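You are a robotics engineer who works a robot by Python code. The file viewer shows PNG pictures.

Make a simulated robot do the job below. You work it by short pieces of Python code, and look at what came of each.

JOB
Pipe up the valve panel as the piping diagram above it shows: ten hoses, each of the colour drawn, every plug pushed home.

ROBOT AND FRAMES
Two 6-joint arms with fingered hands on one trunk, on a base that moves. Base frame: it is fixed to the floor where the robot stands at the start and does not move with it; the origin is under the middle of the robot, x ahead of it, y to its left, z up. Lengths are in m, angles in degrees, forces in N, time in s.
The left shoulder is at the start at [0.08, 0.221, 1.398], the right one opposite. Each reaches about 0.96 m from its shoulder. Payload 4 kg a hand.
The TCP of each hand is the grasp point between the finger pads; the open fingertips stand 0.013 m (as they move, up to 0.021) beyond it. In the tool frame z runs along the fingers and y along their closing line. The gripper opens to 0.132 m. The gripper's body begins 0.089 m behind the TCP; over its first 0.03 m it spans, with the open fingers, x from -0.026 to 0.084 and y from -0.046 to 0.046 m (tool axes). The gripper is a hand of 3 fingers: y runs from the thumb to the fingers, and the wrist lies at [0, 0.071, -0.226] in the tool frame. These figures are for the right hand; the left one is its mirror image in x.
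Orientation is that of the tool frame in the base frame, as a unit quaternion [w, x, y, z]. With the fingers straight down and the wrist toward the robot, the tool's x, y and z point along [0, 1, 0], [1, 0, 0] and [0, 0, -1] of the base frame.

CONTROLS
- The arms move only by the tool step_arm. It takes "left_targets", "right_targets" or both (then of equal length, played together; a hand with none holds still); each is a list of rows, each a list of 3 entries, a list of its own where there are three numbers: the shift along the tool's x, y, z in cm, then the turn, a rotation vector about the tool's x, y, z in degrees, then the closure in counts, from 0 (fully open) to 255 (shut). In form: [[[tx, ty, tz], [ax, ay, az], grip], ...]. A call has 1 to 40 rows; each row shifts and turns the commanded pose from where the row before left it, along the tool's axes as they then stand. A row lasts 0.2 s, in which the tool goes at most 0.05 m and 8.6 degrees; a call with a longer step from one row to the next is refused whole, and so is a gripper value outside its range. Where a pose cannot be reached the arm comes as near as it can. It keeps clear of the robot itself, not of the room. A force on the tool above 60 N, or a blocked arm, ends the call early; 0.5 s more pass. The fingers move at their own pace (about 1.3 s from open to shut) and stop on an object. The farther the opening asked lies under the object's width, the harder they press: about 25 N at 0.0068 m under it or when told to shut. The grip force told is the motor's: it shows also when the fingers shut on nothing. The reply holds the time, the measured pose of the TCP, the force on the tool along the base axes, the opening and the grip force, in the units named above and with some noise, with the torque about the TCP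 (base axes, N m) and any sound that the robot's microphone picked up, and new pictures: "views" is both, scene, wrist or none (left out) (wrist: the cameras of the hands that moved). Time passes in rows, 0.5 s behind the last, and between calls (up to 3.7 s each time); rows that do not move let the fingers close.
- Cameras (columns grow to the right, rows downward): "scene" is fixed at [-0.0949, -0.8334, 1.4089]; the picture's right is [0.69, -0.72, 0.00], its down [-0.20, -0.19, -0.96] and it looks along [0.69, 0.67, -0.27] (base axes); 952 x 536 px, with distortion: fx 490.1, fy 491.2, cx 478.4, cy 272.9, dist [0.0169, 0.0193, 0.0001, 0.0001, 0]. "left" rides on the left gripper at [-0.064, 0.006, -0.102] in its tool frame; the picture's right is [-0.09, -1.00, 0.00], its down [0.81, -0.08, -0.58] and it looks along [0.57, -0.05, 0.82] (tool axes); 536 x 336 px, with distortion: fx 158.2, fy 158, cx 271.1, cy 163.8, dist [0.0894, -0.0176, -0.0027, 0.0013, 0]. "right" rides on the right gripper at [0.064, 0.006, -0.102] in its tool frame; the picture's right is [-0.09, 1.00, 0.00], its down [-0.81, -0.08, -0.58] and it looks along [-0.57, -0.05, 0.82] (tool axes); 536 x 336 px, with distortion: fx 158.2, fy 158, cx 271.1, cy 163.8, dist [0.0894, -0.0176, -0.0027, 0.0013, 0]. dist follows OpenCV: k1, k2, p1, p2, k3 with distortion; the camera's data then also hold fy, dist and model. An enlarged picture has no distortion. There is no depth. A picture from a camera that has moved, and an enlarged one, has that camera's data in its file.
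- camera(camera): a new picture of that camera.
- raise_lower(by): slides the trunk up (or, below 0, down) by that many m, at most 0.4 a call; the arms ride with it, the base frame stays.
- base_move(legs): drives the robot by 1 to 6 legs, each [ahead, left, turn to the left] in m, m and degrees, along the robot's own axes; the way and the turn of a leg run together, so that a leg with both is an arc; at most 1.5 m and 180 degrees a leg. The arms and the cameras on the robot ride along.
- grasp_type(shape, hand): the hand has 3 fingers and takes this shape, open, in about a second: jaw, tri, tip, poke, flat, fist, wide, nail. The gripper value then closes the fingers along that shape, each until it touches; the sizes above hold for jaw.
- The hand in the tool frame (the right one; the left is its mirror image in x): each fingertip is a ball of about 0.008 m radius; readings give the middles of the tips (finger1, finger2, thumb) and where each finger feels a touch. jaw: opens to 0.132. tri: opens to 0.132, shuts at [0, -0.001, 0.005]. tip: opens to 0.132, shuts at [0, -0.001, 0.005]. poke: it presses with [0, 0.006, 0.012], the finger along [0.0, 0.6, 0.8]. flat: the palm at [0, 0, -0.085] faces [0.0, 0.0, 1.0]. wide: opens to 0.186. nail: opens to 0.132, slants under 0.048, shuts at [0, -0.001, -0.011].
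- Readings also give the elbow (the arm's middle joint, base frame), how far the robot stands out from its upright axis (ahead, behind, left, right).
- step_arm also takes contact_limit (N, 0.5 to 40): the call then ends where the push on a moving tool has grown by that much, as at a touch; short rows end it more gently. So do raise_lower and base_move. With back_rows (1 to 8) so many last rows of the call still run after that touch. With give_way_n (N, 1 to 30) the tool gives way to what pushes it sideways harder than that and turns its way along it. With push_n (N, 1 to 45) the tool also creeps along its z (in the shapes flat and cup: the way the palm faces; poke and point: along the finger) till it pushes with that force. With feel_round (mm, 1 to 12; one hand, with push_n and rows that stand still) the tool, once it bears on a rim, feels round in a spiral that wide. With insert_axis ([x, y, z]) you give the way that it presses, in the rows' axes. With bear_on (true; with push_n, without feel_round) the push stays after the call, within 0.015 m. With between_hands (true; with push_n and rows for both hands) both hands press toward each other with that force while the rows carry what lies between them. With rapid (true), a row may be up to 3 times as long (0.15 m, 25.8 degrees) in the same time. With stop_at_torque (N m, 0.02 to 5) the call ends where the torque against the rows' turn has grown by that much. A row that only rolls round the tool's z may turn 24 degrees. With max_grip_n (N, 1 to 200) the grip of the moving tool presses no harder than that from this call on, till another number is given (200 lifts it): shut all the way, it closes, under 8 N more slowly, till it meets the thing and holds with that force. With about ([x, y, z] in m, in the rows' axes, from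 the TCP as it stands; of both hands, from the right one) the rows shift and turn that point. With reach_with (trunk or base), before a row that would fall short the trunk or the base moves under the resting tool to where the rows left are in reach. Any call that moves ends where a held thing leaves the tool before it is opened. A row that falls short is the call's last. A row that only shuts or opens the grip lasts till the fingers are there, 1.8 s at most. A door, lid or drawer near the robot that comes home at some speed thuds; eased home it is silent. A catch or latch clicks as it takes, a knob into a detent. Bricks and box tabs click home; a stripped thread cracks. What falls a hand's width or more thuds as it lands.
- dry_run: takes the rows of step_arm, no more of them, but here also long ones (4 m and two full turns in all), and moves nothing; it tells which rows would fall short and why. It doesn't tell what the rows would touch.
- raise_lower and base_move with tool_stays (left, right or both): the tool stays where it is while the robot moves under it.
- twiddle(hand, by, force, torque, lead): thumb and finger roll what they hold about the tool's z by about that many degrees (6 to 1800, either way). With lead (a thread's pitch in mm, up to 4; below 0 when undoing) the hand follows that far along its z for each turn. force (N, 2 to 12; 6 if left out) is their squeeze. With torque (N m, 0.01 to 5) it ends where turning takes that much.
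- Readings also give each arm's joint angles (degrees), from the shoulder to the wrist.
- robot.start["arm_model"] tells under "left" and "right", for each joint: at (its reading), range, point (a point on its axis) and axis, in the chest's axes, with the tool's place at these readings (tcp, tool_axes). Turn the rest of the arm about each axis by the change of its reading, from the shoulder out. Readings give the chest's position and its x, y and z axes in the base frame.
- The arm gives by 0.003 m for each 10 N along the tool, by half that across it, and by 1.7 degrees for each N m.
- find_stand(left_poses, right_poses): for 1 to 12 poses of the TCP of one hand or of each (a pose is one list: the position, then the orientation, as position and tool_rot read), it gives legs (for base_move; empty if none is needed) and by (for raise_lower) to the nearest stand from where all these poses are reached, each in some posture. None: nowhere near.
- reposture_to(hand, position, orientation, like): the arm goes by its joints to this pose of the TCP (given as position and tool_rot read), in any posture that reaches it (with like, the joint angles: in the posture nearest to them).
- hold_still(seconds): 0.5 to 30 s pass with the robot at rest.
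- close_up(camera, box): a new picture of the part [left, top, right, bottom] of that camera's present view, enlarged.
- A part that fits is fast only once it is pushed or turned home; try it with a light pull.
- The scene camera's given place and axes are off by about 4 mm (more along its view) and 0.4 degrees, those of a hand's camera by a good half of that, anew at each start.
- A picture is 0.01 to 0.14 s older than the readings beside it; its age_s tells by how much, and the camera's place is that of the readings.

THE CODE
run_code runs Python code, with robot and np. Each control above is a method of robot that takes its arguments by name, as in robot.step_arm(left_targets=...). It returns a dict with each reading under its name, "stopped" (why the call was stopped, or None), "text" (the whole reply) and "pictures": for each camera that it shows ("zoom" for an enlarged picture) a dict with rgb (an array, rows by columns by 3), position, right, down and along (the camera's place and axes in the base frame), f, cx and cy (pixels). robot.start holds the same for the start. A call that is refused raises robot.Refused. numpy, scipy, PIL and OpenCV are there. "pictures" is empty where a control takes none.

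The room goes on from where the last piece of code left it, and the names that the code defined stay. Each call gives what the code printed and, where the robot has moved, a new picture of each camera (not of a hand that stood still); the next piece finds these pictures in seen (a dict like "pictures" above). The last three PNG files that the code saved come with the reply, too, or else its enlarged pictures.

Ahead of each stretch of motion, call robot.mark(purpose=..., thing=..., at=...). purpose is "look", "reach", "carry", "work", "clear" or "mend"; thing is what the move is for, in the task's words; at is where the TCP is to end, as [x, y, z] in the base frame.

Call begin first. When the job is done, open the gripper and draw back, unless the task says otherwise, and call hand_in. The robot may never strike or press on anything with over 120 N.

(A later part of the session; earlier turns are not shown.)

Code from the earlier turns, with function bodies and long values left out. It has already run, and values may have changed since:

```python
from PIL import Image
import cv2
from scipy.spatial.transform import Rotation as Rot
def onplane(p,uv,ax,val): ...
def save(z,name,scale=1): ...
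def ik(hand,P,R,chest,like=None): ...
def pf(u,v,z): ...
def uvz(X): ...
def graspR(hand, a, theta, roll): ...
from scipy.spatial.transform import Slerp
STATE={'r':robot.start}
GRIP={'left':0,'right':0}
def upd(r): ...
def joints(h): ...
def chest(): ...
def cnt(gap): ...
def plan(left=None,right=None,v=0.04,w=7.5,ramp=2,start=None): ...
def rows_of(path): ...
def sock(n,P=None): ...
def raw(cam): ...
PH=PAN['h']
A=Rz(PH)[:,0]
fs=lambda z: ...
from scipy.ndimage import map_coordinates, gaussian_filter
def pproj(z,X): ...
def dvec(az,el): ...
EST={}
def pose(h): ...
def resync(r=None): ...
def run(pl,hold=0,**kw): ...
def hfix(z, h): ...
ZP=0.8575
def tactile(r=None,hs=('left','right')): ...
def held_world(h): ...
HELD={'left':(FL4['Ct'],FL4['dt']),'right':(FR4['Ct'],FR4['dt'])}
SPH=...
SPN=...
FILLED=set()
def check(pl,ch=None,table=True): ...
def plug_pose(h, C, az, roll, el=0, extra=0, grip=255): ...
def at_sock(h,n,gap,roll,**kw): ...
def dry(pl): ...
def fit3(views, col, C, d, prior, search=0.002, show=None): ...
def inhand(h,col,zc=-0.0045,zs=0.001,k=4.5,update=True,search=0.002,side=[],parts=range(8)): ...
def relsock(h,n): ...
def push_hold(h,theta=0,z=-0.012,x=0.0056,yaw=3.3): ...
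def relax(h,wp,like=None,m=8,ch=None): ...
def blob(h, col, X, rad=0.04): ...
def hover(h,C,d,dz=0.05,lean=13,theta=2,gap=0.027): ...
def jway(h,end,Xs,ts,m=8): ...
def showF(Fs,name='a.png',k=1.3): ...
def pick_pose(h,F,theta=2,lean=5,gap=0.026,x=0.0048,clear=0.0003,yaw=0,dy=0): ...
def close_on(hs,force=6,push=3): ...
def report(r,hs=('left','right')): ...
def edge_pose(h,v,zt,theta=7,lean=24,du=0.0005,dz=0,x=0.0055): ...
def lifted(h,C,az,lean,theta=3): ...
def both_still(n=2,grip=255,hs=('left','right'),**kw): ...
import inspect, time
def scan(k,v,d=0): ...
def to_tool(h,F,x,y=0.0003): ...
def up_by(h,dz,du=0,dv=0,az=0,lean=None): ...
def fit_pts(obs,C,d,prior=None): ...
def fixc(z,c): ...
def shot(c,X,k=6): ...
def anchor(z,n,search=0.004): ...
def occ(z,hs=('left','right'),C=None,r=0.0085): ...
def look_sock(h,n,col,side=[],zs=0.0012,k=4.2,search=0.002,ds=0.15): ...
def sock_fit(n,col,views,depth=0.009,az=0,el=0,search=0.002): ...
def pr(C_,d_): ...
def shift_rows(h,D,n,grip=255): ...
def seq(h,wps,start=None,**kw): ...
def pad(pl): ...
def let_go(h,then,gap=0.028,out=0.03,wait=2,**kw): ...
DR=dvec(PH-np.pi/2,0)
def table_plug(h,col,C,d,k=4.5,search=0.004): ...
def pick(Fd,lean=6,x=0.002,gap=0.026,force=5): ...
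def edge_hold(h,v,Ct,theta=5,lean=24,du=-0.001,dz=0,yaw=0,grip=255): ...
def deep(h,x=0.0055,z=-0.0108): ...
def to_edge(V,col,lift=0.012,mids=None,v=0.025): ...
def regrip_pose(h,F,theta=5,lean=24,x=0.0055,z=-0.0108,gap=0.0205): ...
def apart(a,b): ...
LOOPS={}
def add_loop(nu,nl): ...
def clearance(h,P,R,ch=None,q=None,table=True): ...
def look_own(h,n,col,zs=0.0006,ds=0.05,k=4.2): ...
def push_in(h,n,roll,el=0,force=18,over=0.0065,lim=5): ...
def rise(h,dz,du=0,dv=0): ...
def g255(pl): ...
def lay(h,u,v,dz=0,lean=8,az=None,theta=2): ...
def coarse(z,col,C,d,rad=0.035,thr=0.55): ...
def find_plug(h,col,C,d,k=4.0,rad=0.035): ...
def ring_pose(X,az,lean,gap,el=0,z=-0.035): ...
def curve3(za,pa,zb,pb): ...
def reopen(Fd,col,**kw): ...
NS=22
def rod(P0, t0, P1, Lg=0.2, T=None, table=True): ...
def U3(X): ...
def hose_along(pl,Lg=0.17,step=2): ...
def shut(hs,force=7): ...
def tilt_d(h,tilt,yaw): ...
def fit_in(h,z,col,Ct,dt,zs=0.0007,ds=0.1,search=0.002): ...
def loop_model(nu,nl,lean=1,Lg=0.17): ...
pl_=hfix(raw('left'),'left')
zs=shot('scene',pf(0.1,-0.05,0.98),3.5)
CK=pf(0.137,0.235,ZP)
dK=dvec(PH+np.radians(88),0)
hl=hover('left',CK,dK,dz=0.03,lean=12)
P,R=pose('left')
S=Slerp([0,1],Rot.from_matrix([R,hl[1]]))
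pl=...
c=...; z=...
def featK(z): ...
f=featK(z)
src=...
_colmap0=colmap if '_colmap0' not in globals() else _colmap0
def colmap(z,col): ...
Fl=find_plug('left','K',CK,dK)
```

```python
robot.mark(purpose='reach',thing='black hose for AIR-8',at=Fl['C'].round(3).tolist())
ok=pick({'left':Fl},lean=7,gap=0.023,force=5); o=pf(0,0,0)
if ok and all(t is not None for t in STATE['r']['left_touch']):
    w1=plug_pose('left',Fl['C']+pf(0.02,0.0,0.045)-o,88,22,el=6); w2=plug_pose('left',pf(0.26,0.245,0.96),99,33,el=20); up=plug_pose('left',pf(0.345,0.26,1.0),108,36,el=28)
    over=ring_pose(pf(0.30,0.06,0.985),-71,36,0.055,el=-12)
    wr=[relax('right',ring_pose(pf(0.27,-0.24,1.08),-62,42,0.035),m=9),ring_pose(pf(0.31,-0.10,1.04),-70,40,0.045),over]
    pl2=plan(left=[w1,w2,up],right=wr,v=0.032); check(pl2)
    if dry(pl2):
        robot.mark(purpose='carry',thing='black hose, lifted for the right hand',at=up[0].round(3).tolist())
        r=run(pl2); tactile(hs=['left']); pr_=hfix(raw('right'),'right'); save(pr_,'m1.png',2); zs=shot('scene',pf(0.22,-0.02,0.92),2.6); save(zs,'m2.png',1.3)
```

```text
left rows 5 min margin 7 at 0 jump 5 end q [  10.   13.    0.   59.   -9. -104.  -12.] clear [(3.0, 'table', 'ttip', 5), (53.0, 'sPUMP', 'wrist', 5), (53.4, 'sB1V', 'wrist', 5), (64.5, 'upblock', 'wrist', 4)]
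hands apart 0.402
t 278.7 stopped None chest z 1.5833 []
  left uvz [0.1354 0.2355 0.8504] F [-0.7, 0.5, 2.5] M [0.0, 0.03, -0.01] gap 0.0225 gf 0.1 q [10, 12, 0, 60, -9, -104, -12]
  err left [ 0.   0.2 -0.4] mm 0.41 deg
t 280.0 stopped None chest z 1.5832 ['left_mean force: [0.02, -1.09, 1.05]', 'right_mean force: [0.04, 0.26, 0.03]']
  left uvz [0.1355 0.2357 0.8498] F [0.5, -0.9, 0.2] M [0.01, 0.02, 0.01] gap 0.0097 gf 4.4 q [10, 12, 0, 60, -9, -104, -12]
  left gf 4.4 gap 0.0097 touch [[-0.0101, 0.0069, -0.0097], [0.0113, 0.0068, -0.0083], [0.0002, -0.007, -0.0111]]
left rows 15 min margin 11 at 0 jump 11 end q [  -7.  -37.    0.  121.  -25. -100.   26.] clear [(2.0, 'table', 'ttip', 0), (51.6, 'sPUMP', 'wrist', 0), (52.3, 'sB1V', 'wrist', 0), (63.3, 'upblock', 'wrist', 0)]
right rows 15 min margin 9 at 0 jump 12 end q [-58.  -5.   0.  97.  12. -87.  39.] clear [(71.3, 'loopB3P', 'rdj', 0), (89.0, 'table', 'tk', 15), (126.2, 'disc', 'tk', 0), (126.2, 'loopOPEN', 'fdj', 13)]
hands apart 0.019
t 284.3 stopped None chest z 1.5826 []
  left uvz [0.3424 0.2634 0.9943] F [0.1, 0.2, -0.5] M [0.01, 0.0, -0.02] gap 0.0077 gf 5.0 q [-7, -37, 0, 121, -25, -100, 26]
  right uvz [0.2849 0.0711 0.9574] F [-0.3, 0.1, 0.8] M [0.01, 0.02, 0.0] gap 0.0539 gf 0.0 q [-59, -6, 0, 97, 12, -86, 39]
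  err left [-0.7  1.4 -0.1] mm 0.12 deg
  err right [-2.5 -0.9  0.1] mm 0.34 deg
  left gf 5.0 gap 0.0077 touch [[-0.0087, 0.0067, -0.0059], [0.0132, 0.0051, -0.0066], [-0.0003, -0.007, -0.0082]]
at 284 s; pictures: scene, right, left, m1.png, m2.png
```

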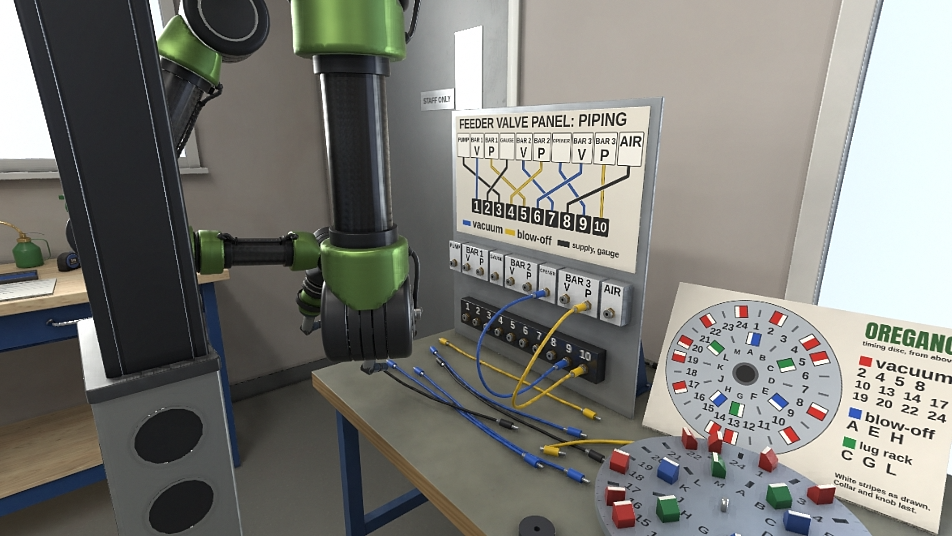

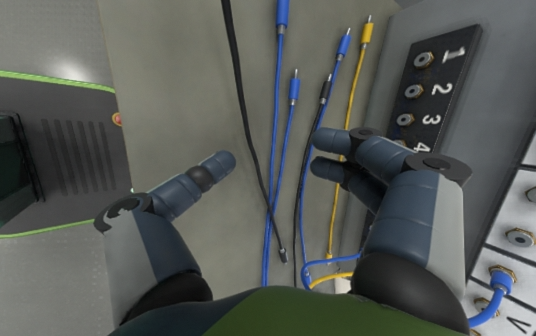

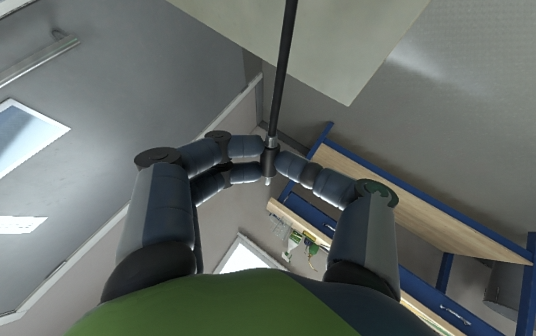

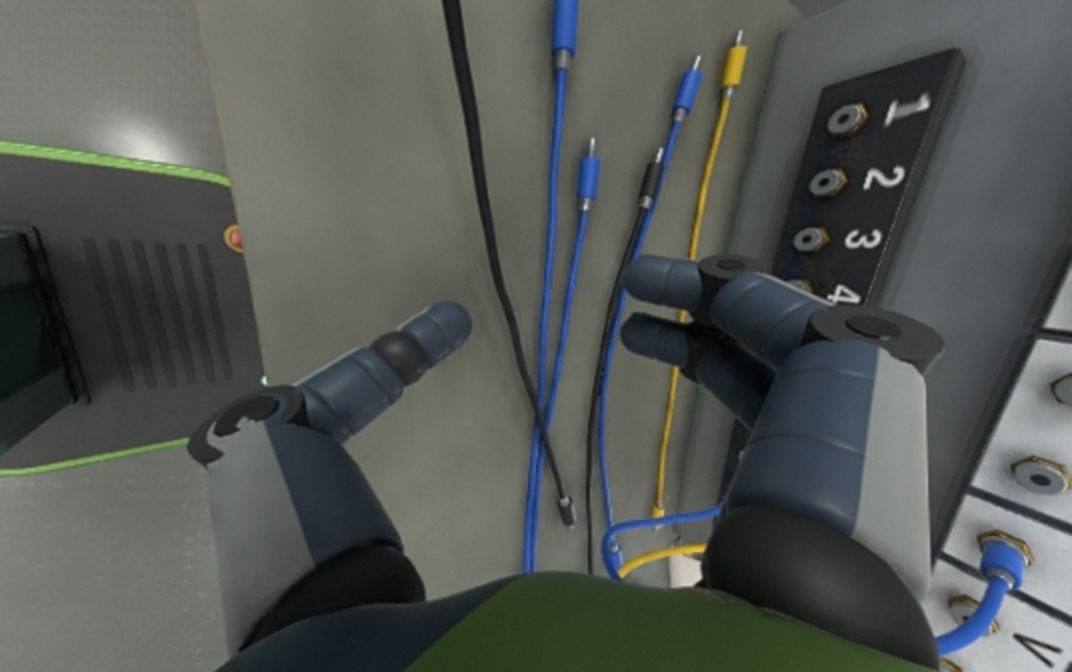

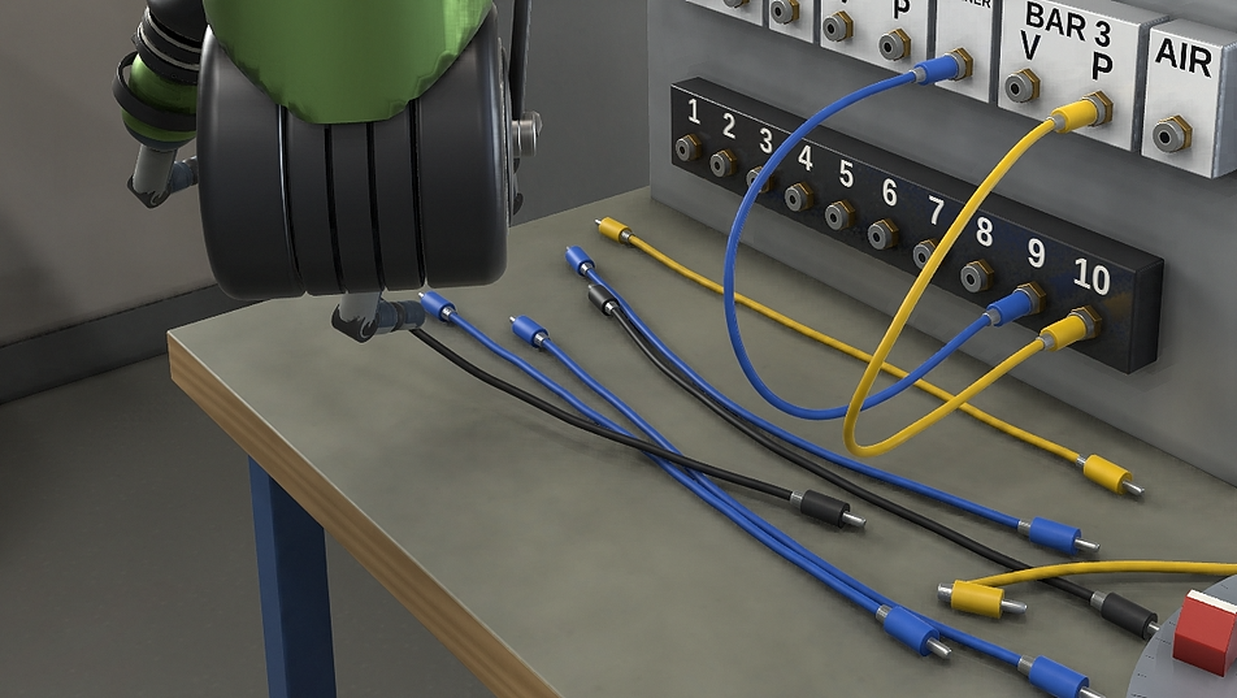

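```python
H=curve3(zs,np.array([(420,333),(470,377),(540,407),(610,435),(700,466),(790,495)])/1.3,pr_,np.array([(452,0),(465,95),(482,195),(500,290),(523,370),(545,430),(563,498)])/2)
Bq=curve3(zs,np.array([(735,250),(735,340),(790,410),(860,405),(930,360),(985,318)])/1.3,pr_,np.array([(935,645),(975,628),(1000,590)])/2) if False else None
for uv in[(583,260),(600,300),(612,228),(527,330),(433,305),(978,598)]: print(uvz(onplane(zs,np.array(uv)/1.3,2,ZP)))
```

```text
[0.2856 0.1124 0.9013] 0.0
[0.2666 0.083  0.875 ] 0.1
[0.2479 0.0288 0.8699] 0.1
[ 0.2266 -0.0179  0.8631] 0.0
[ 0.2009 -0.0762  0.8586] 0.2
[ 0.1816 -0.1371  0.8604] 0.1
[0.0843 0.2177 0.8575]
[0.1149 0.1514 0.8575]
[0.0303 0.2541 0.8575]
[0.1831 0.1451 0.8575]
[0.2149 0.2232 0.8575]
[ 0.1665 -0.2721  0.8575]
at 284 s; pictures: none, as the robot has not moved
```

```python
def ring_move(X,az,upL,vL=0.18,u=0.325,drag=0.07,mid=None):
    at=ring_pose(X,az,20,0.055,el=-18,z=-0.032)
    pl=plan(left=[upL],right=[at],v=0.02,ramp=1); pl['right'].append((at[0],at[1],255)); pl['left'].append(upL); check(pl)
    g0=GRIP['right']; GRIP['right']=255; x=uvz(X)
    wr=[ring_pose(pf(max(x[0]+0.008,0.28),vL-0.18,0.95),az-3,28,0,el=-8,z=-0.022),ring_pose(pf(0.305,vL-0.28,0.975),-80,32,0,z=-0.022),ring_pose(pf(u,vL-0.375,0.935),-90,23,0,z=-0.022),lay('right',u+0.002,vL-0.39,0.004,lean=11)]
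    wl=[plug_pose('left',pf(0.345,vL+0.07,1.02),104,37,el=22),plug_pose('left',pf(0.34,vL+0.05,0.99),97,32,el=12),plug_pose('left',pf(0.335,vL+0.015,0.925),91,21,el=5),lay('left',0.33,vL,0.002,lean=10)]
    p2=plan(left=wl,right=wr,v=0.027,start={'left':upL[:2],'right':at[:2]}); GRIP['right']=g0
    P,R=wr[-1][:2]; o=pf(0,0,0); R2=graspR('right',DR,2,14)
    p2['right']+=[(P+pf(-0.003,0,0.002)-o,R,cnt(0.048)),(P+pf(-0.005,0,0.012)-o,R,cnt(0.072)),(P+pf(-0.006,0,0.02)-o,R,cnt(0.08)),(P+pf(-0.006,0,0.022)-o,R,cnt(0.08)),(P+pf(-0.008,-0.003,0.035)-o,R2,cnt(0.08))]; p2=pad(p2)
    P,R=wl[-1][:2]; PL=P+pf(0,drag,0)-o; p2['left']+=[(P+(PL-P)*t,R,255) for t in(0.15,0.38,0.62,0.85,1.0)]; p2=pad(p2); check(p2)
    if not dry(pl): return
    robot.mark(purpose='reach',thing='hose, to lead its far end',at=at[0].round(3).tolist()); r=run(pl,max_grip_n=8) if False else None
    r=run(pl)
    if r['stopped'] or not dry(p2): return
    robot.mark(purpose='carry',thing='hose, far end to the front',at=wr[-1][0].round(3).tolist()); r=run(p2); tactile(hs=['left']); return r
r=ring_move(pf(0.277,0.093,0.899),-66,plug_pose('left',pf(0.345,0.26,1.028),108,38,el=33))
zr=shot('right',pf(0.32,-0.235,ZP),3); save(zr,'m1.png',1.5)
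```

```text
left rows 7 min margin 8 at 6 jump 1 end q [ -14.  -37.    0.  124.  -29. -107.   30.] clear [(128.6, 'table', 'tk', 0), (272.0, 'loopOPEN', 'cam', 0), (288.4, 'sPUMP', 'rk', 6), (288.8, 'sB1V', 'rk', 6)]
right rows 7 min margin 28 at 0 jump 8 end q [-50.  10.   0.  65.  24. -87.  19.] clear [(18.4, 'table', 'ttip', 6), (115.8, 'loopOPEN', 'fk', 4), (201.8, 'pOPEN', 'wrist', 6), (204.2, 'loopB3P', 'fore', 6)]
hands apart 0.015
left rows 28 min margin 8 at 0 jump 7 end q [  22.  -18.    0.   93.  -12. -102.  -20.] clear [(4.9, 'table', 'ttip', 18), (209.6, 'loopOPEN', 'rk', 18), (256.0, 'sB1V', 'wrist', 25), (256.1, 'sPUMP', 'wrist', 28)]
right rows 28 min margin 8 at 22 jump 32 end q [ -22.  -20.    0.  101.    8. -106.   23.] clear [(6.9, 'table', 'ttip', 18), (39.5, 'loopB3P', 'fk', 23), (85.4, 'loopOPEN', 'fk', 5), (166.5, 'disc', 'fk', 23)]
hands apart 0.053
t 289.0 stopped None chest z 1.5826 []
  left uvz [0.3423 0.2621 1.0218] F [0.1, -0.6, -0.4] M [0.03, 0.01, 0.01] gap 0.0081 gf 4.9 q [-14, -38, 0, 124, -28, -106, 30]
  right uvz [0.2711 0.1061 0.8704] F [-0.6, -0.7, -0.3] M [0.02, -0.02, -0.01] gap 0.0 gf 7.0 q [-51, 10, 0, 65, 24, -87, 20]
  err left [-0.8 -0.3 -0.9] mm 0.47 deg
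  err right [-0.3  0.2 -0. ] mm 0.20 deg
t 296.9 stopped None chest z 1.5838 []
  left uvz [0.3286 0.247  0.8523] F [0.0, -0.2, 0.4] M [0.02, -0.01, 0.02] gap 0.0087 gf 5.1 q [22, -18, 0, 93, -12, -102, -21]
  right uvz [ 0.317  -0.2106  0.8908] F [-0.4, 0.1, 0.3] M [-0.01, 0.0, -0.02] gap 0.0802 gf 0.1 q [-23, -21, 0, 102, 9, -105, 24]
  err left [-0.1 -1.2 -1.4] mm 0.22 deg
  err right [ 0.5 -0.9 -0.1] mm 0.16 deg
  left gf 5.1 gap 0.0087 touch [[-0.0088, 0.006, -0.0063], [0.0102, 0.0059, -0.0061], [-0.0002, -0.007, -0.0101]]
at 297 s; pictures: scene, right, left, m1.png
```

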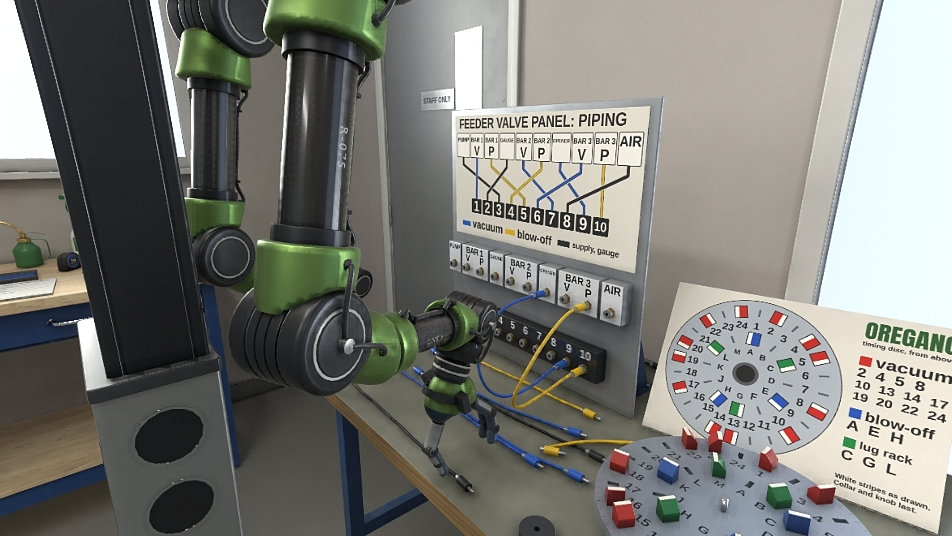

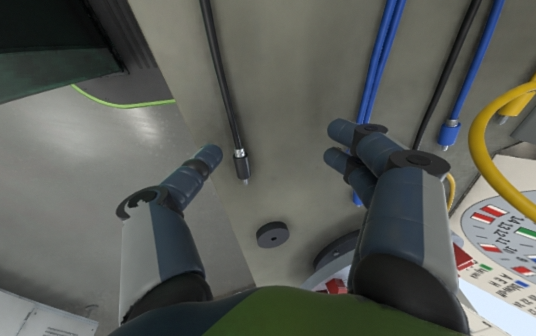

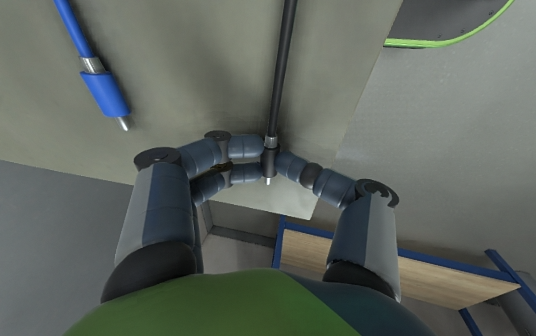

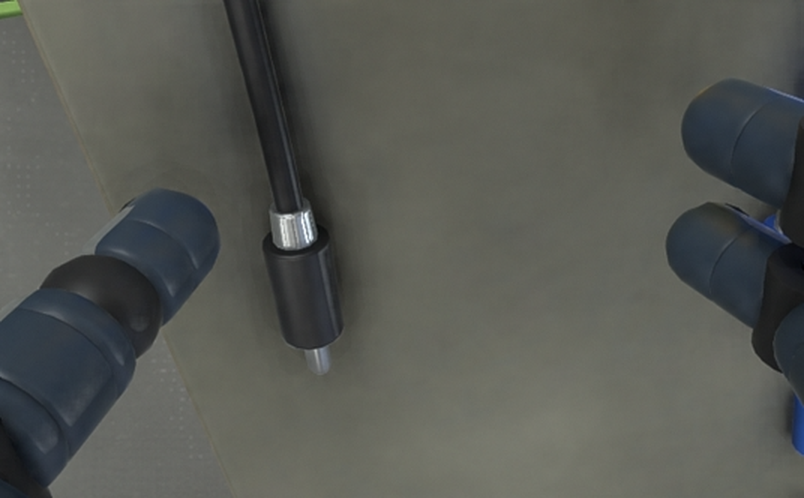

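```python
def pick_right(col,C,d=None,lean=7):
    Fr=find_plug('right',col,C,DR if d is None else d,rad=0.04)
    if Fr['rms']>1.1 or Fr['n'][0]<60: return Fr,False
    e=pick_pose('right',Fr,theta=2,lean=lean,gap=0.026,x=0.002)
    m=(e[0]+[0,0,0.028],graspR('right',Fr['d'],2,lean+4),cnt(0.03))
    pl=plan(right=[m,(e[0]+[0,0,0.011],e[1],e[2]),e],v=0.018,ramp=1); check(pl)
    if not dry(pl): return Fr,False
    robot.mark(purpose='reach',thing='hose, right plug',at=e[0].round(3).tolist())
    run(pl); G=table_plug('right',col,Fr['C'],Fr['d'],search=0.002)
    if abs(G['Ct'][0]+0.002)>0.002 or abs(G['Ct'][1])>0.003: return G,False
    r=close_on(['right'],5,3); HELD['right']=(np.array([G['Ct'][0],0,-0.0062]),np.array([-np.cos(0.03),0,0.03]))
    return G,0.007<r['right_finger_gap']<0.013
Fr,ok=pick_right('K',onplane(zr,np.array([303,292])/1.5,2,ZP)); Fs=[Fr]
if ok:
    HELD['left']=(np.array([0.0015,0,-0.0055]),np.array([1,0,0.])); Fi=inhand('left','K',zc=-0.0055,zs=0.0003); Fs.append(Fi)
    V={'left':0.180,'right':0.180-0.4872}
    Fd=to_edge(V,'K'); Fs+=list(Fd.values())
showF(Fs,'m1.png',1.1)
```

```text
right table plug [ 0.3427 -0.24    0.8574] az -93.0 moved [ 0.8  4.1 -0.1] tool [-28.5 -32.9  27.3] [89] rms 0.83
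right rows 5 min margin 8 at 4 jump 5 end q [ -15.  -19.    0.   93.    8. -106.   19.] clear [(3.2, 'table', 'ttip', 5), (38.8, 'loopB3P', 'fk', 0), (134.8, 'disc', 'fk', 3), (136.9, 'loopOPEN', 'rk', 0)]
hands apart 0.285
t 298.5 stopped None chest z 1.5838 []
  right uvz [ 0.342  -0.2378  0.8513] F [-0.3, 0.5, 0.4] M [0.0, 0.0, -0.03] gap 0.0281 gf 4.9 q [-16, -20, 0, 93, 9, -105, 19]
  err right [-0.5  0.6  0.3] mm 0.22 deg
right table plug [ 0.3414 -0.2404  0.8574] az -93.9 moved [ 1.2 -0.5  0. ] tool [-2.8  1.5 -5.9] [86] rms 0.86
t 300.5 stopped None chest z 1.5838 ['left_mean force: [0.23, -1.71, 3.13]', 'right_mean force: [0.23, 0.43, 2.94]']
  right uvz [ 0.3421 -0.2377  0.8508] F [-0.5, -0.3, 3.9] M [0.01, 0.0, 0.0] gap 0.0084 gf 5.3 q [-15, -20, 0, 93, 9, -105, 19]
  right gf 5.3 gap 0.0084 touch [[0.0107, 0.0074, -0.0089], [-0.011, 0.0069, -0.0093], [0.0002, -0.0047, -0.0094]]
left in hand C [ 2.5 -0.5 -5.1] tilt 2.5 yaw -1.4 tip [28.9 -1.2 -3.9] rms 0.52 [54]
left rows 6 min margin 13 at 0 jump 6 end q [  8. -34.   0. 102.  -4. -84.  -4.] clear [(3.3, 'table', 'ttip', 0), (243.8, 'loopOPEN', 'rk', 5), (255.4, 'sPUMP', 'wrist', 0), (257.6, 'sB1V', 'wrist', 0)]
right rows 6 min margin 9 at 0 jump 7 end q [  0. -34.   0. 102.  -2. -84.   3.] clear [(3.0, 'table', 'ttip', 0), (70.2, 'loopB3P', 'rk', 1), (71.4, 'disc', 'fk', 5), (164.2, 'loopOPEN', 'rk', 0)]
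hands apart 0.303
t 302.3 stopped None chest z 1.5839 []
  left uvz [0.3744 0.1773 0.8538] F [-0.2, 0.6, 0.1] M [0.0, 0.04, 0.01] gap 0.0085 gf 4.9 q [7, -35, 0, 102, -4, -83, -3]
  right uvz [ 0.3745 -0.3046  0.8519] F [0.4, 0.4, 0.2] M [0.02, 0.0, 0.0] gap 0.0077 gf 4.9 q [0, -35, 0, 102, -2, -83, 3]
  err left [-0.3 -0.5  0.3] mm 0.36 deg
  err right [-0.3  0.2 -0.3] mm 0.51 deg
  left gf 4.9 gap 0.0085 touch [[-0.0095, 0.0057, -0.0057], [0.0106, 0.0059, -0.0063], [0.0, -0.0056, -0.0104]]
  right gf 4.9 gap 0.0077 touch [[0.0104, 0.0072, -0.0088], [-0.01, 0.0065, -0.0073], [0.0, -0.0048, -0.0089]]
left table plug [0.377  0.1799 0.8575] az 93.0 moved [-0.2 -0.  -0. ] tool [ 2.9 -0.8 -4.2] [52] rms 0.55
right table plug [ 0.3758 -0.3072  0.8575] az -93.5 moved [ 1.  -0.2 -0. ] tool [-3.   1.1 -5.5] [56] rms 0.64
at 302 s; pictures: scene, right, left, m1.png
```

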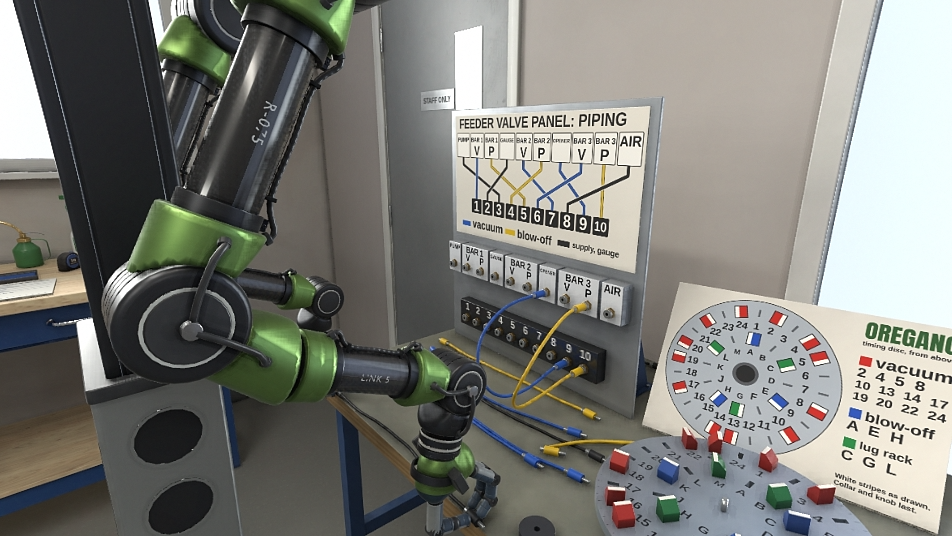

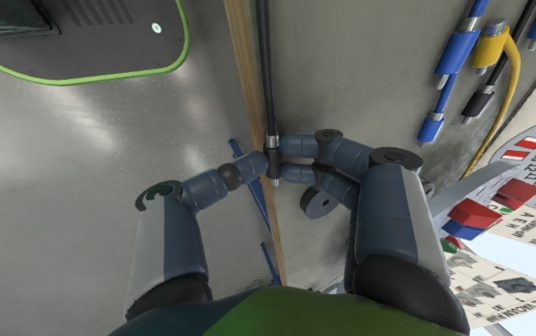

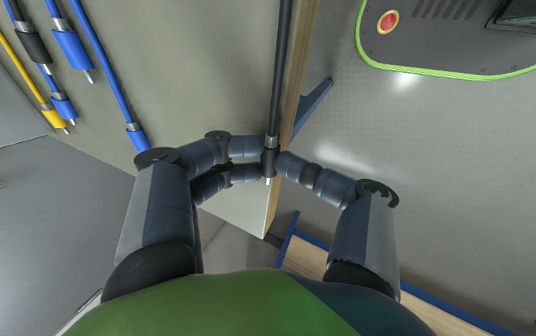

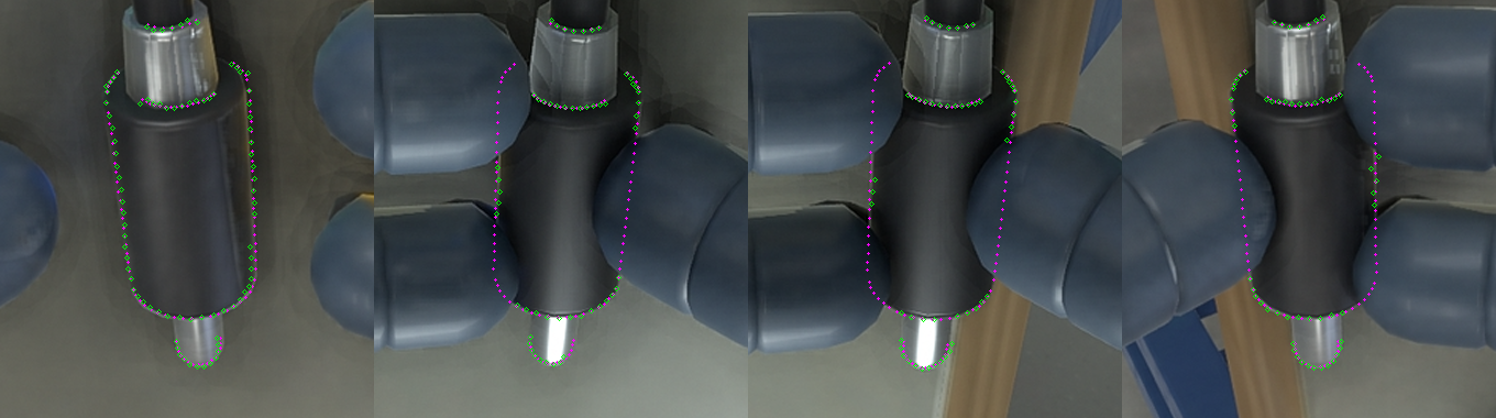

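```python
if len(SPH)==22:
    add=[[0.012,0.046,-0.019,0.0095],[-0.012,0.046,-0.019,0.0095],[0.012,0.053,-0.026,0.0095],[-0.012,0.053,-0.026,0.0095],[0,-0.046,-0.0275,0.009],[0.012,0.027,-0.012,0.008],[-0.012,0.027,-0.012,0.008]]
    SPH=np.vstack([SPH,add]); SPN=list(SPN)+['rm1','fm1','rm2','fm2','tm','rd','fd']
H0_=dict(HELD); FILLED.add('B3V_')
for zc in(-0.0115,-0.009,-0.007):
    for th in(-3,1,5):
        HELD['right']=push_hold('right',theta=th,z=zc,x=0.003,yaw=1); row=[]
        for ro in(0,3,6,9):
            P,R,g=at_sock('right','B3V',-0.0134,ro); c={k:(d,n) for d,k,n in clearance('right',P,R)}; row.append((ro,c['pOPEN'],c['pB3P']))
        print(zc,th,row,c['plate'])
FILLED.discard('B3V_'); HELD.update(H0_)
```

```text
-0.0115 -3 [(0, (-4.4, 'fm1'), (1.9, 'tm')), (3, (-2.6, 'fm1'), (-1.0, 'tk')), (6, (-0.6, 'fm1'), (-3.9, 'tk')), (9, (0.6, 'fdj'), (-6.7, 'tk'))] (6.0, 'wrist')
-0.0115 1 [(0, (-3.9, 'fm1'), (2.0, 'tm')), (3, (-2.0, 'fm1'), (-0.9, 'tk')), (6, (-0.0, 'fdj'), (-3.8, 'tk')), (9, (1.0, 'fdj'), (-6.7, 'tk'))] (21.0, 'wrist')
-0.0115 5 [(0, (-3.4, 'fm1'), (1.9, 'tm')), (3, (-1.8, 'rm1'), (-1.0, 'tk')), (6, (-0.1, 'rm1'), (-3.9, 'tk')), (9, (1.1, 'rdj'), (-6.7, 'tk'))] (35.9, 'wrist')
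-0.009 -3 [(0, (-2.9, 'fm1'), (4.1, 'tm')), (3, (-0.8, 'fm1'), (1.5, 'tm')), (6, (0.7, 'fdj'), (-1.4, 'tk')), (9, (2.0, 'fdj'), (-4.3, 'tk'))] (5.9, 'wrist')
-0.009 1 [(0, (-2.3, 'fm1'), (4.2, 'tm')), (3, (-0.2, 'fm1'), (1.6, 'tm')), (6, (1.1, 'fdj'), (-1.3, 'tk')), (9, (2.5, 'fdj'), (-4.2, 'tk'))] (21.0, 'wrist')
-0.009 5 [(0, (-1.9, 'rm1'), (4.1, 'tm')), (3, (-0.2, 'rm1'), (1.5, 'tm')), (6, (1.3, 'rdj'), (-1.4, 'tk')), (9, (2.4, 'rdj'), (-4.2, 'tk'))] (36.1, 'wrist')
-0.007 -3 [(0, (-1.5, 'fm1'), (5.9, 'tm')), (3, (0.5, 'fdj'), (3.3, 'tm')), (6, (1.8, 'fdj'), (0.6, 'tm')), (9, (3.3, 'fdj'), (-2.3, 'tk'))] (5.8, 'wrist')
-0.007 1 [(0, (-0.8, 'fm1'), (6.0, 'tm')), (3, (0.9, 'fdj'), (3.3, 'tm')), (6, (2.3, 'fdj'), (0.6, 'tm')), (9, (3.8, 'fdj'), (-2.2, 'tk'))] (21.0, 'wrist')
-0.007 5 [(0, (-0.7, 'rm1'), (5.9, 'tm')), (3, (1.1, 'rdj'), (3.3, 'tm')), (6, (2.3, 'rdj'), (0.6, 'tm')), (9, (3.6, 'rdj'), (-2.3, 'tk'))] (36.3, 'wrist')
at 302 s; pictures: none, as the robot has not moved
```

```python
Fd=reopen(Fd,'K',x=0.003,theta={'left':4,'right':2},z={'left':-0.0113,'right':-0.0095}); showF(list(Fd.values()),'m1.png')
def set_held(Fd):
    for h,F in Fd.items():
        th=np.degrees(np.arcsin(F['dt'][2])); HELD[h]=(np.array([F['Ct'][0],0.0003,F['Ct'][2]+(0.0003-F['Ct'][1])*0.44]),tilt_d(h,th,-0.5)); Z0[h]=HELD[h][0][2]
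Z0={}; set_held(Fd); print(HELD)
def look_own(h,n,col,k=4.2):
    C,d=held_world(h); z=shot(h,(C+sock(n))/2,k); z,e=anchor(z,n)
    if e is not None: EST[h]=(EST[h][0]+e,EST[h][1])
    Ct,dt=HELD[h]; Ct=np.r_[Ct[:2],(Ct[2]+Z0[h])/2]; t0,y0=np.degrees(np.arcsin([dt[2],dt[1]])); F=None
    for dtl in(0,9,-9,18):
        G=fit_in(h,z,col,Ct,tilt_d(h,t0+dtl,y0),zs=0.0004,ds=0.07); G['sc']=G['n'][0]-25*G['rms']
        if F is None or G['sc']>F['sc']: F=G
        if F['n'][0]>=50 and F['rms']<0.9 and (dtl or abs(F['tilt']-t0)<4.5): break
    F['dev']=np.degrees(np.arccos(min(1,F['dt']@dt/np.linalg.norm(dt)))); F['good']=F['rms']<1.1 and F['n'][0]>=42 and np.linalg.norm(F['Ct']-Ct)<0.0035; F['anch']=e is not None
    HELD[h]=(F['Ct'],F['dt']); print(h,'anchor',None if e is None else (e*1000).round(1),'in hand',(F['Ct']*1000).round(1),'tilt %.1f yaw %.1f'%(F['tilt'],F['yaw']),'rms %.2f'%F['rms'],F['n'],F['good']); F['e']=relsock(h,n); F['z']=z
    return F
def insert(h,n,col,roll,force=20):
    F=look_own(h,n,col); Fs=[F]; ok=False
    if F['good'] and F['anch'] and (F['dev']>6.5 or np.abs(F['e'][1:]).max()>4):
        pl=plan(**{h:[at_sock(h,n,0.006,roll)]},v=0.008,w=7,ramp=0); r=upd(robot.step_arm(**{h+'_targets':rows_of(pl[h])})); EST[h]=pl[h][-1][:2]
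        F=look_own(h,n,col); F['anch']=True; Fs.append(F)
    if F['good'] and F['anch'] and F['dev']<=6.5 and np.abs(F['e'][1:]).max()<=4:
        ok=push_in(h,n,roll,force=force); z=shot(h,sock(n)-A*0.015,4.2); C,d=sock(n)-A*0.013,A; Fs.append(dict(im=cv2.resize(z['rgb'][:,120:417],(340,380))))
    showF(Fs,'m2.png'); print('in' if ok else 'NOT in',n); return ok
LOOPS['OPEN']=U3(loop_model('OPEN','9',1,0.135))+np.outer(np.sin(np.linspace(0,np.pi,NS+1)),[0.025,-0.04,0.005])
im=zs['rgb'].copy(); ps=zs
for L in LOOPS.values(): cv2.polylines(im,[pproj(zs,np.array([pf(*p) for p in L])).round().astype(np.int32)],False,(255,0,255),1,cv2.LINE_AA)
Image.fromarray(im).save('m2.png')
wl=[rise('left',0.04,-0.012,-0.004),plug_pose('left',pf(0.25,0.12,0.975),45,42),plug_pose('left',pf(0.10,0.05,0.945),3,64),at_sock('left','8',0.02,63)]
wl[3]=(wl[3][0]+pf(0,0.03,0)-pf(0,0,0),)+wl[3][1:]; wl.append(at_sock('left','8',0.007,61))
wr=[rise('right',0.04,-0.012,0.004),plug_pose('right',pf(0.35,-0.24,0.965),-90,32),plug_pose('right',pf(0.35,-0.21,1.0),-95,38),plug_pose('right',pf(0.34,-0.27,1.02),-95,41),plug_pose('right',pf(0.335,-0.29,1.025),-95,42)]
pl=plan(left=wl,right=wr,v=0.035,w=7); check(pl); print(dry(pl))
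e=at_sock('left','8',-0.0134,61); q=ik('left',e[0],e[1],chest(),joints('left')); print(q.round(0),clearance('left',e[0],e[1],q=q)[:6])
```

```text
t 304.3 stopped None chest z 1.5838 []
  left uvz [0.3717 0.1784 0.8467] F [0.0, 0.3, -0.4] M [-0.05, 0.01, 0.02] gap 0.0205 gf 0.1 q [5, -34, 0, 100, -4, -82, 1]
  right uvz [ 0.3726 -0.3044  0.8484] F [-0.7, 1.4, 0.4] M [0.0, -0.01, 0.01] gap 0.0204 gf 0.1 q [2, -34, 0, 101, -1, -83, 3]
  err left [ 0.   0.4 -0.1] mm 0.36 deg
  err right [-0.1  0.4 -0.2] mm 0.24 deg
left table plug [0.3761 0.1805 0.8573] az 93.8 moved [ 0.1  0.6 -0.2] tool [  3.1   0.4 -11.2] [87] rms 0.69
right table plug [ 0.3764 -0.3074  0.8573] az -94.4 moved [-0.2 -0.1 -0.1] tool [-3.5  0.3 -9.6] [89] rms 0.67
{'left': (array([ 0.0031,  0.0003, -0.0113]), array([ 0.9972, -0.0087,  0.0748])), 'right': (array([-0.0035,  0.0003, -0.0096]), array([-0.9996, -0.0087,  0.0258]))}
left rows 23 min margin 25 at 3 jump 8 end q [-13.  21.   0.  50.  22. -64. -83.] clear [(2.6, 'loopOPEN', 'cam', 23), (3.5, 'table', 'rtip', 0), (15.0, 'sB2V', 'wrist', 23), (17.0, 's8', 'ftip', 23)]
right rows 23 min margin 15 at 23 jump 8 end q [-11. -45.   0. 132.  -2. -85.  17.] clear [(5.1, 'table', 'ttip', 0), (69.0, 'disc', 'fk', 0), (92.9, 'loopB3P', 'rk', 8), (178.7, 'loopOPEN', 'rdj', 9)]
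hands apart 0.242
True
[-12.  26.   0.  42.  22. -61. -84.] [(-3.4, 'sB2V', 'wrist'), (-2.0, 's8', 'ftip'), (4.3, 'upblock', 'wrist'), (7.6, 'lowblock', 'fdj'), (9.1, 's6', 'body1'), (9.3, 'sGAUGE', 'wrist')]
at 304 s; pictures: scene, right, left, m1.png, m2.png
```

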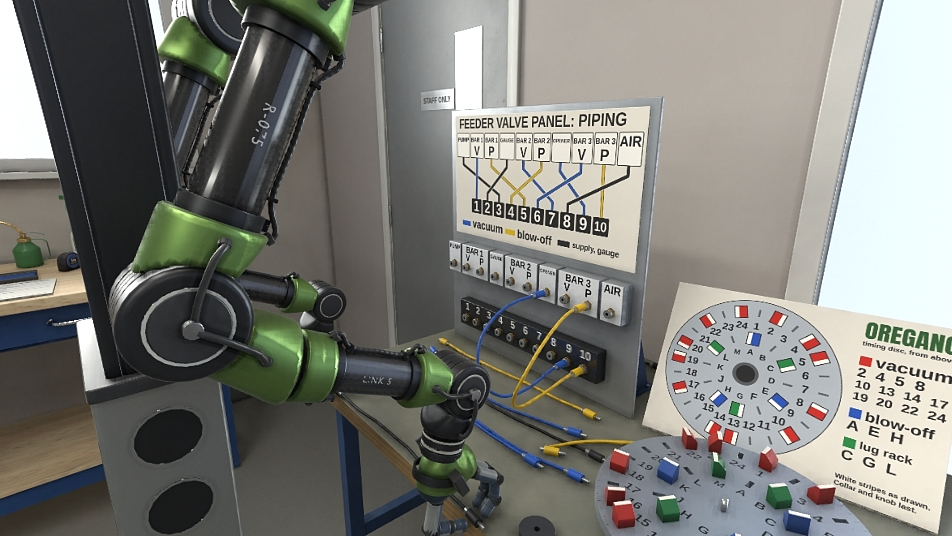

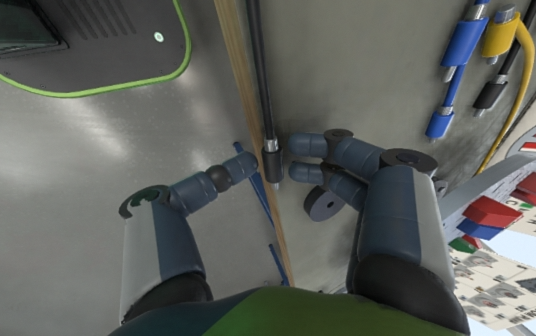

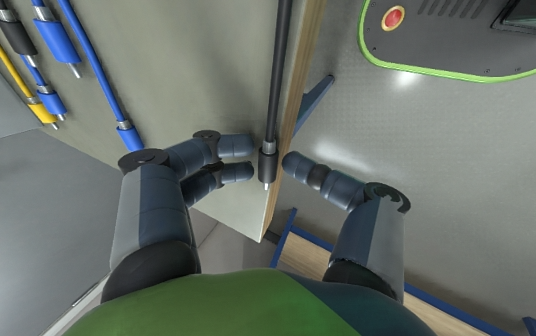

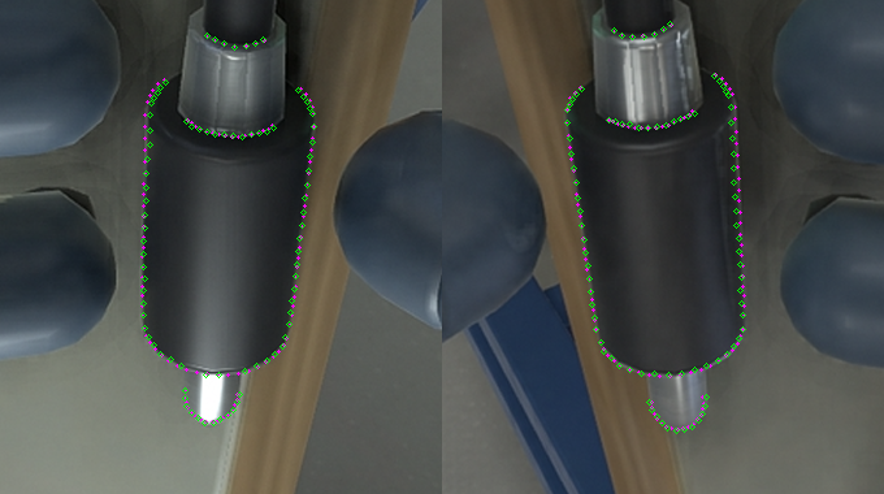

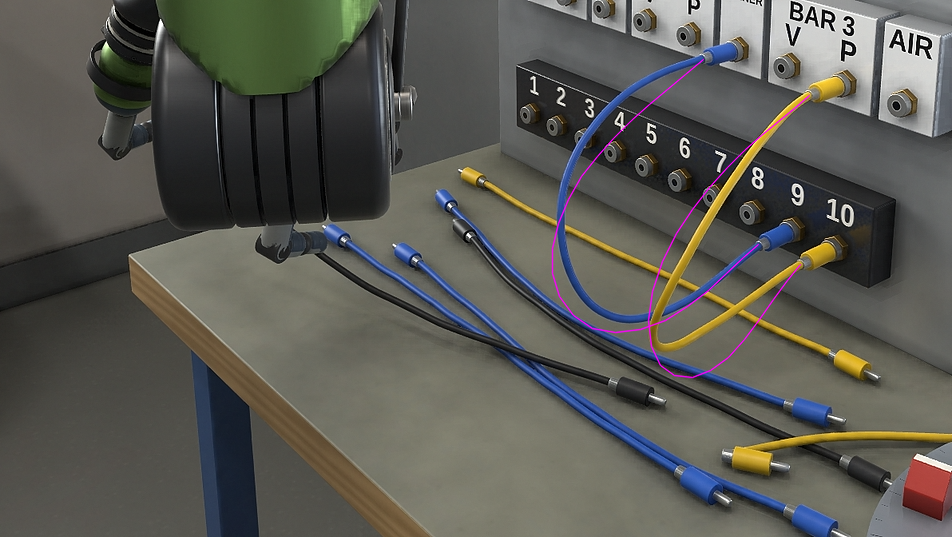

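```python
e=regrip_pose('left',Fd['left'],theta=7,x=0.0036,z=-0.0108); P,R=pose('left')
r=upd(robot.step_arm(left_targets=rows_of([(P,R,0),e]))); EST['left']=e[:2]
HELD['left']=(np.array([0.0036,0.0003,-0.0108]),tilt_d('left',7,-1)); Z0['left']=-0.0108
def side(wp,du=0,dv=0,dz=0): return (wp[0]+pf(du,dv,dz)-pf(0,0,0),)+tuple(wp[1:])
wl=[rise('left',0.04,-0.012,-0.004),plug_pose('left',pf(0.25,0.12,0.975),45,42),plug_pose('left',pf(0.10,0.05,0.945),3,64),side(at_sock('left','8',0.02,63),dv=0.03),at_sock('left','8',0.007,61)]
pl=plan(left=wl,right=wr,v=0.04,w=7.5); check(pl)
if dry(pl) and shut(['left','right'],6):
    robot.mark(purpose='carry',thing='black hose to socket 8',at=wl[-1][0].round(3).tolist())
    r=run(g255(pl)); tactile(); ok=insert('left','8','K',61)
    save(shot('scene',pf(0.15,-0.15,0.98),3),'m1.png',1.2)
```

```text
left rows 21 min margin 25 at 2 jump 9 end q [-13.  19.   0.  53.  21. -63. -80.] clear [(-0.4, 'loopOPEN', 'cam', 21), (3.2, 'table', 'rtip', 0), (17.7, 's8', 'ftip', 21), (25.0, 'p9', 'ftip', 21)]
right rows 21 min margin 15 at 21 jump 10 end q [-11. -45.   0. 132.  -2. -85.  17.] clear [(5.1, 'table', 'ttip', 0), (69.0, 'disc', 'fk', 0), (93.1, 'loopB3P', 'rk', 8), (178.6, 'loopOPEN', 'rdj', 9)]
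hands apart 0.237
  left gf 5.9 gap 0.0122 touch [[-0.0092, 0.0084, -0.012], [0.0117, 0.0069, -0.0096], [0.0008, -0.0066, -0.0118]]
  right gf 5.9 gap 0.0112 touch [[0.0086, 0.0083, -0.0102], [-0.0108, 0.0067, -0.0096], [-0.0002, -0.0074, -0.0099]]
t 308.3 stopped stopped in row 8 (right hand): the held thing left the tool; the commanded pose is now the measured one chest z 1.584 ['heard: thud', 'stopped in row 8 (right hand): the held thing left the tool; the commanded pose is now the measured one']
  left uvz [0.2997 0.1431 0.9505] F [-0.3, -0.7, 0.3] M [0.02, -0.01, 0.04] gap 0.0121 gf 5.8 q [2, -35, 0, 118, -6, -86, -22]
  right uvz [ 0.349  -0.2636  0.9363] F [-0.7, 0.2, -0.9] M [0.02, -0.02, 0.01] gap 0.0002 gf 4.0 q [-15, -38, 0, 118, 2, -91, 17]
  err left [-234.5  289.4   21.3] mm 70.23 deg
  err right [-17.8  25.8 -81.3] mm 13.87 deg
  left gf 5.8 gap 0.0121 touch [[-0.009, 0.008, -0.0122], [0.0111, 0.0085, -0.0099], [-0.0001, -0.0065, -0.012]]
  right gf 4.0 gap 0.0002 touch None
no hole 8 -1.0
left anchor None in hand [  3.6   0.3 -10.8] tilt 7.0 yaw -1.0 rms 99.00 [0] False
left 8 tip u,v,z mm [293.6 282.1  23.8] az 66.2 el -2.5
NOT in 8
at 309 s; pictures: scene, right, left, m2.png, m1.png
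```

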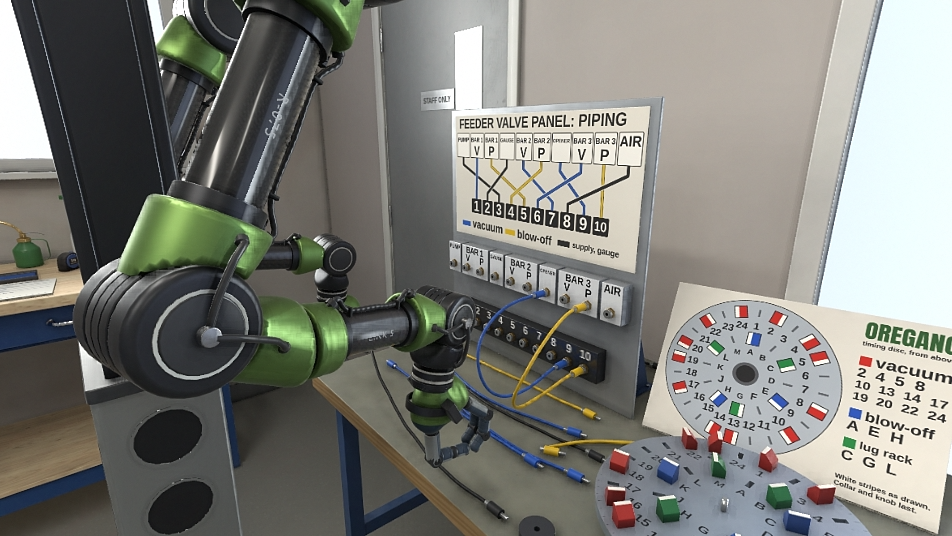

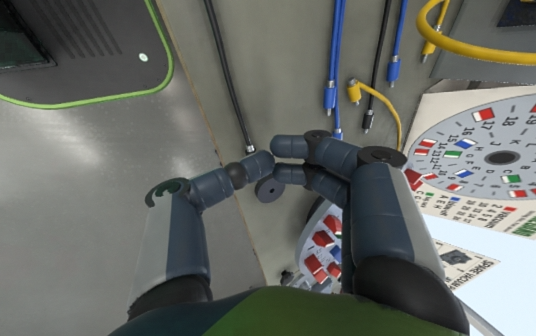

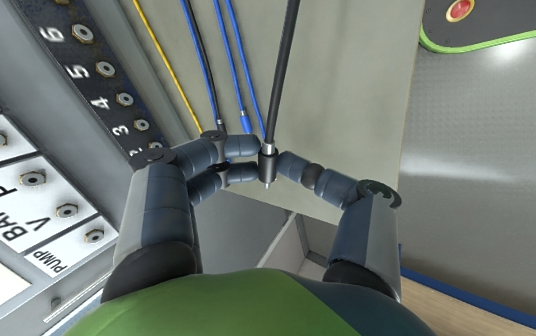

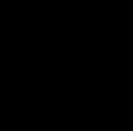

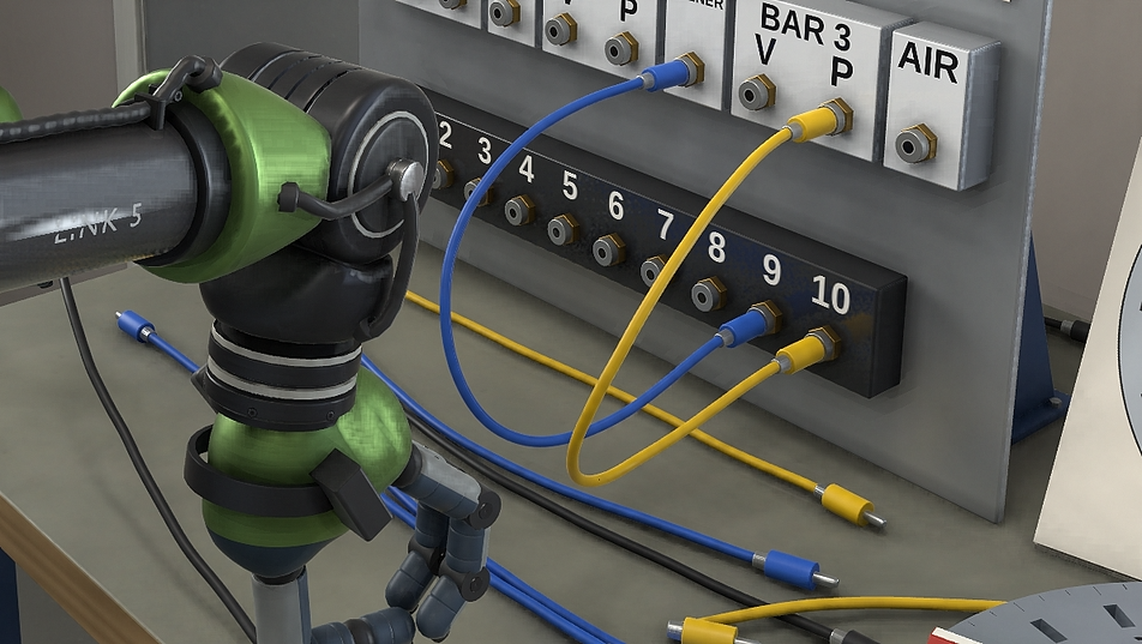

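```python
resync(); ps_=fs(raw('scene')); Cp=onplane(ps_,np.array([494,509.]),2,ZP); print(uvz(Cp))
el_=edge_hold('left',0.178,HELD['left'][0],theta=7,dz=0.0003,du=-0.0016,yaw=2)
hr=hover('right',Cp+pf(0,0.012,0)-o,DR,dz=0.035,lean=12)
pl=plan(left=[side(el_,du=-0.008,dv=-0.003,dz=0.03),el_],right=[(side(hr,dz=0.02)[0],graspR('right',DR,2,19),cnt(0.02)),hr],v=0.022,w=6); check(pl)
if dry(pl):
    robot.mark(purpose='mend',thing='black hose, fallen right plug',at=hr[0].round(3).tolist())
    r=run(pl); tactile(hs=['left']); zr=shot('right',Cp,3); save(zr,'m1.png',1.5)
```

```text
[ 0.3414 -0.3133  0.8575]
left rows 9 min margin 26 at 6 jump 6 end q [ -1. -33.   0. 100.  -5. -84.   8.] clear [(3.6, 'table', 'rtip', 9), (196.3, 'loopOPEN', 'rk', 0), (259.7, 'sB1P', 'fk', 0), (264.5, 'sGAUGE', 'fk', 0)]
right rows 9 min margin 8 at 8 jump 4 end q [  -1.  -25.    0.  104.   -1. -107.    2.] clear [(43.2, 'table', 'ttip', 9), (78.9, 'disc', 'fk', 8), (87.9, 'loopB3P', 'rk', 9), (174.2, 'loopOPEN', 'rk', 9)]
hands apart 0.254
t 311.0 stopped None chest z 1.584 []
  left uvz [0.3724 0.1765 0.8479] F [0.5, 0.3, -0.3] M [0.04, 0.0, -0.01] gap 0.011 gf 5.5 q [-1, -34, 0, 101, -5, -83, 8]
  right uvz [ 0.3409 -0.2975  0.8921] F [-0.1, 0.1, 1.0] M [0.05, 0.01, 0.02] gap 0.026 gf 0.0 q [-1, -26, 0, 105, -1, -107, 2]
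  err left [-0.5  0.6  0.4] mm 0.32 deg
  err right [ 0.5 -0.3 -0.4] mm 0.50 deg
  left gf 5.5 gap 0.011 touch [[-0.009, 0.0085, -0.0117], [0.011, 0.007, -0.01], [0.0005, -0.0065, -0.0105]]
at 311 s; pictures: scene, right, left, m1.png
```

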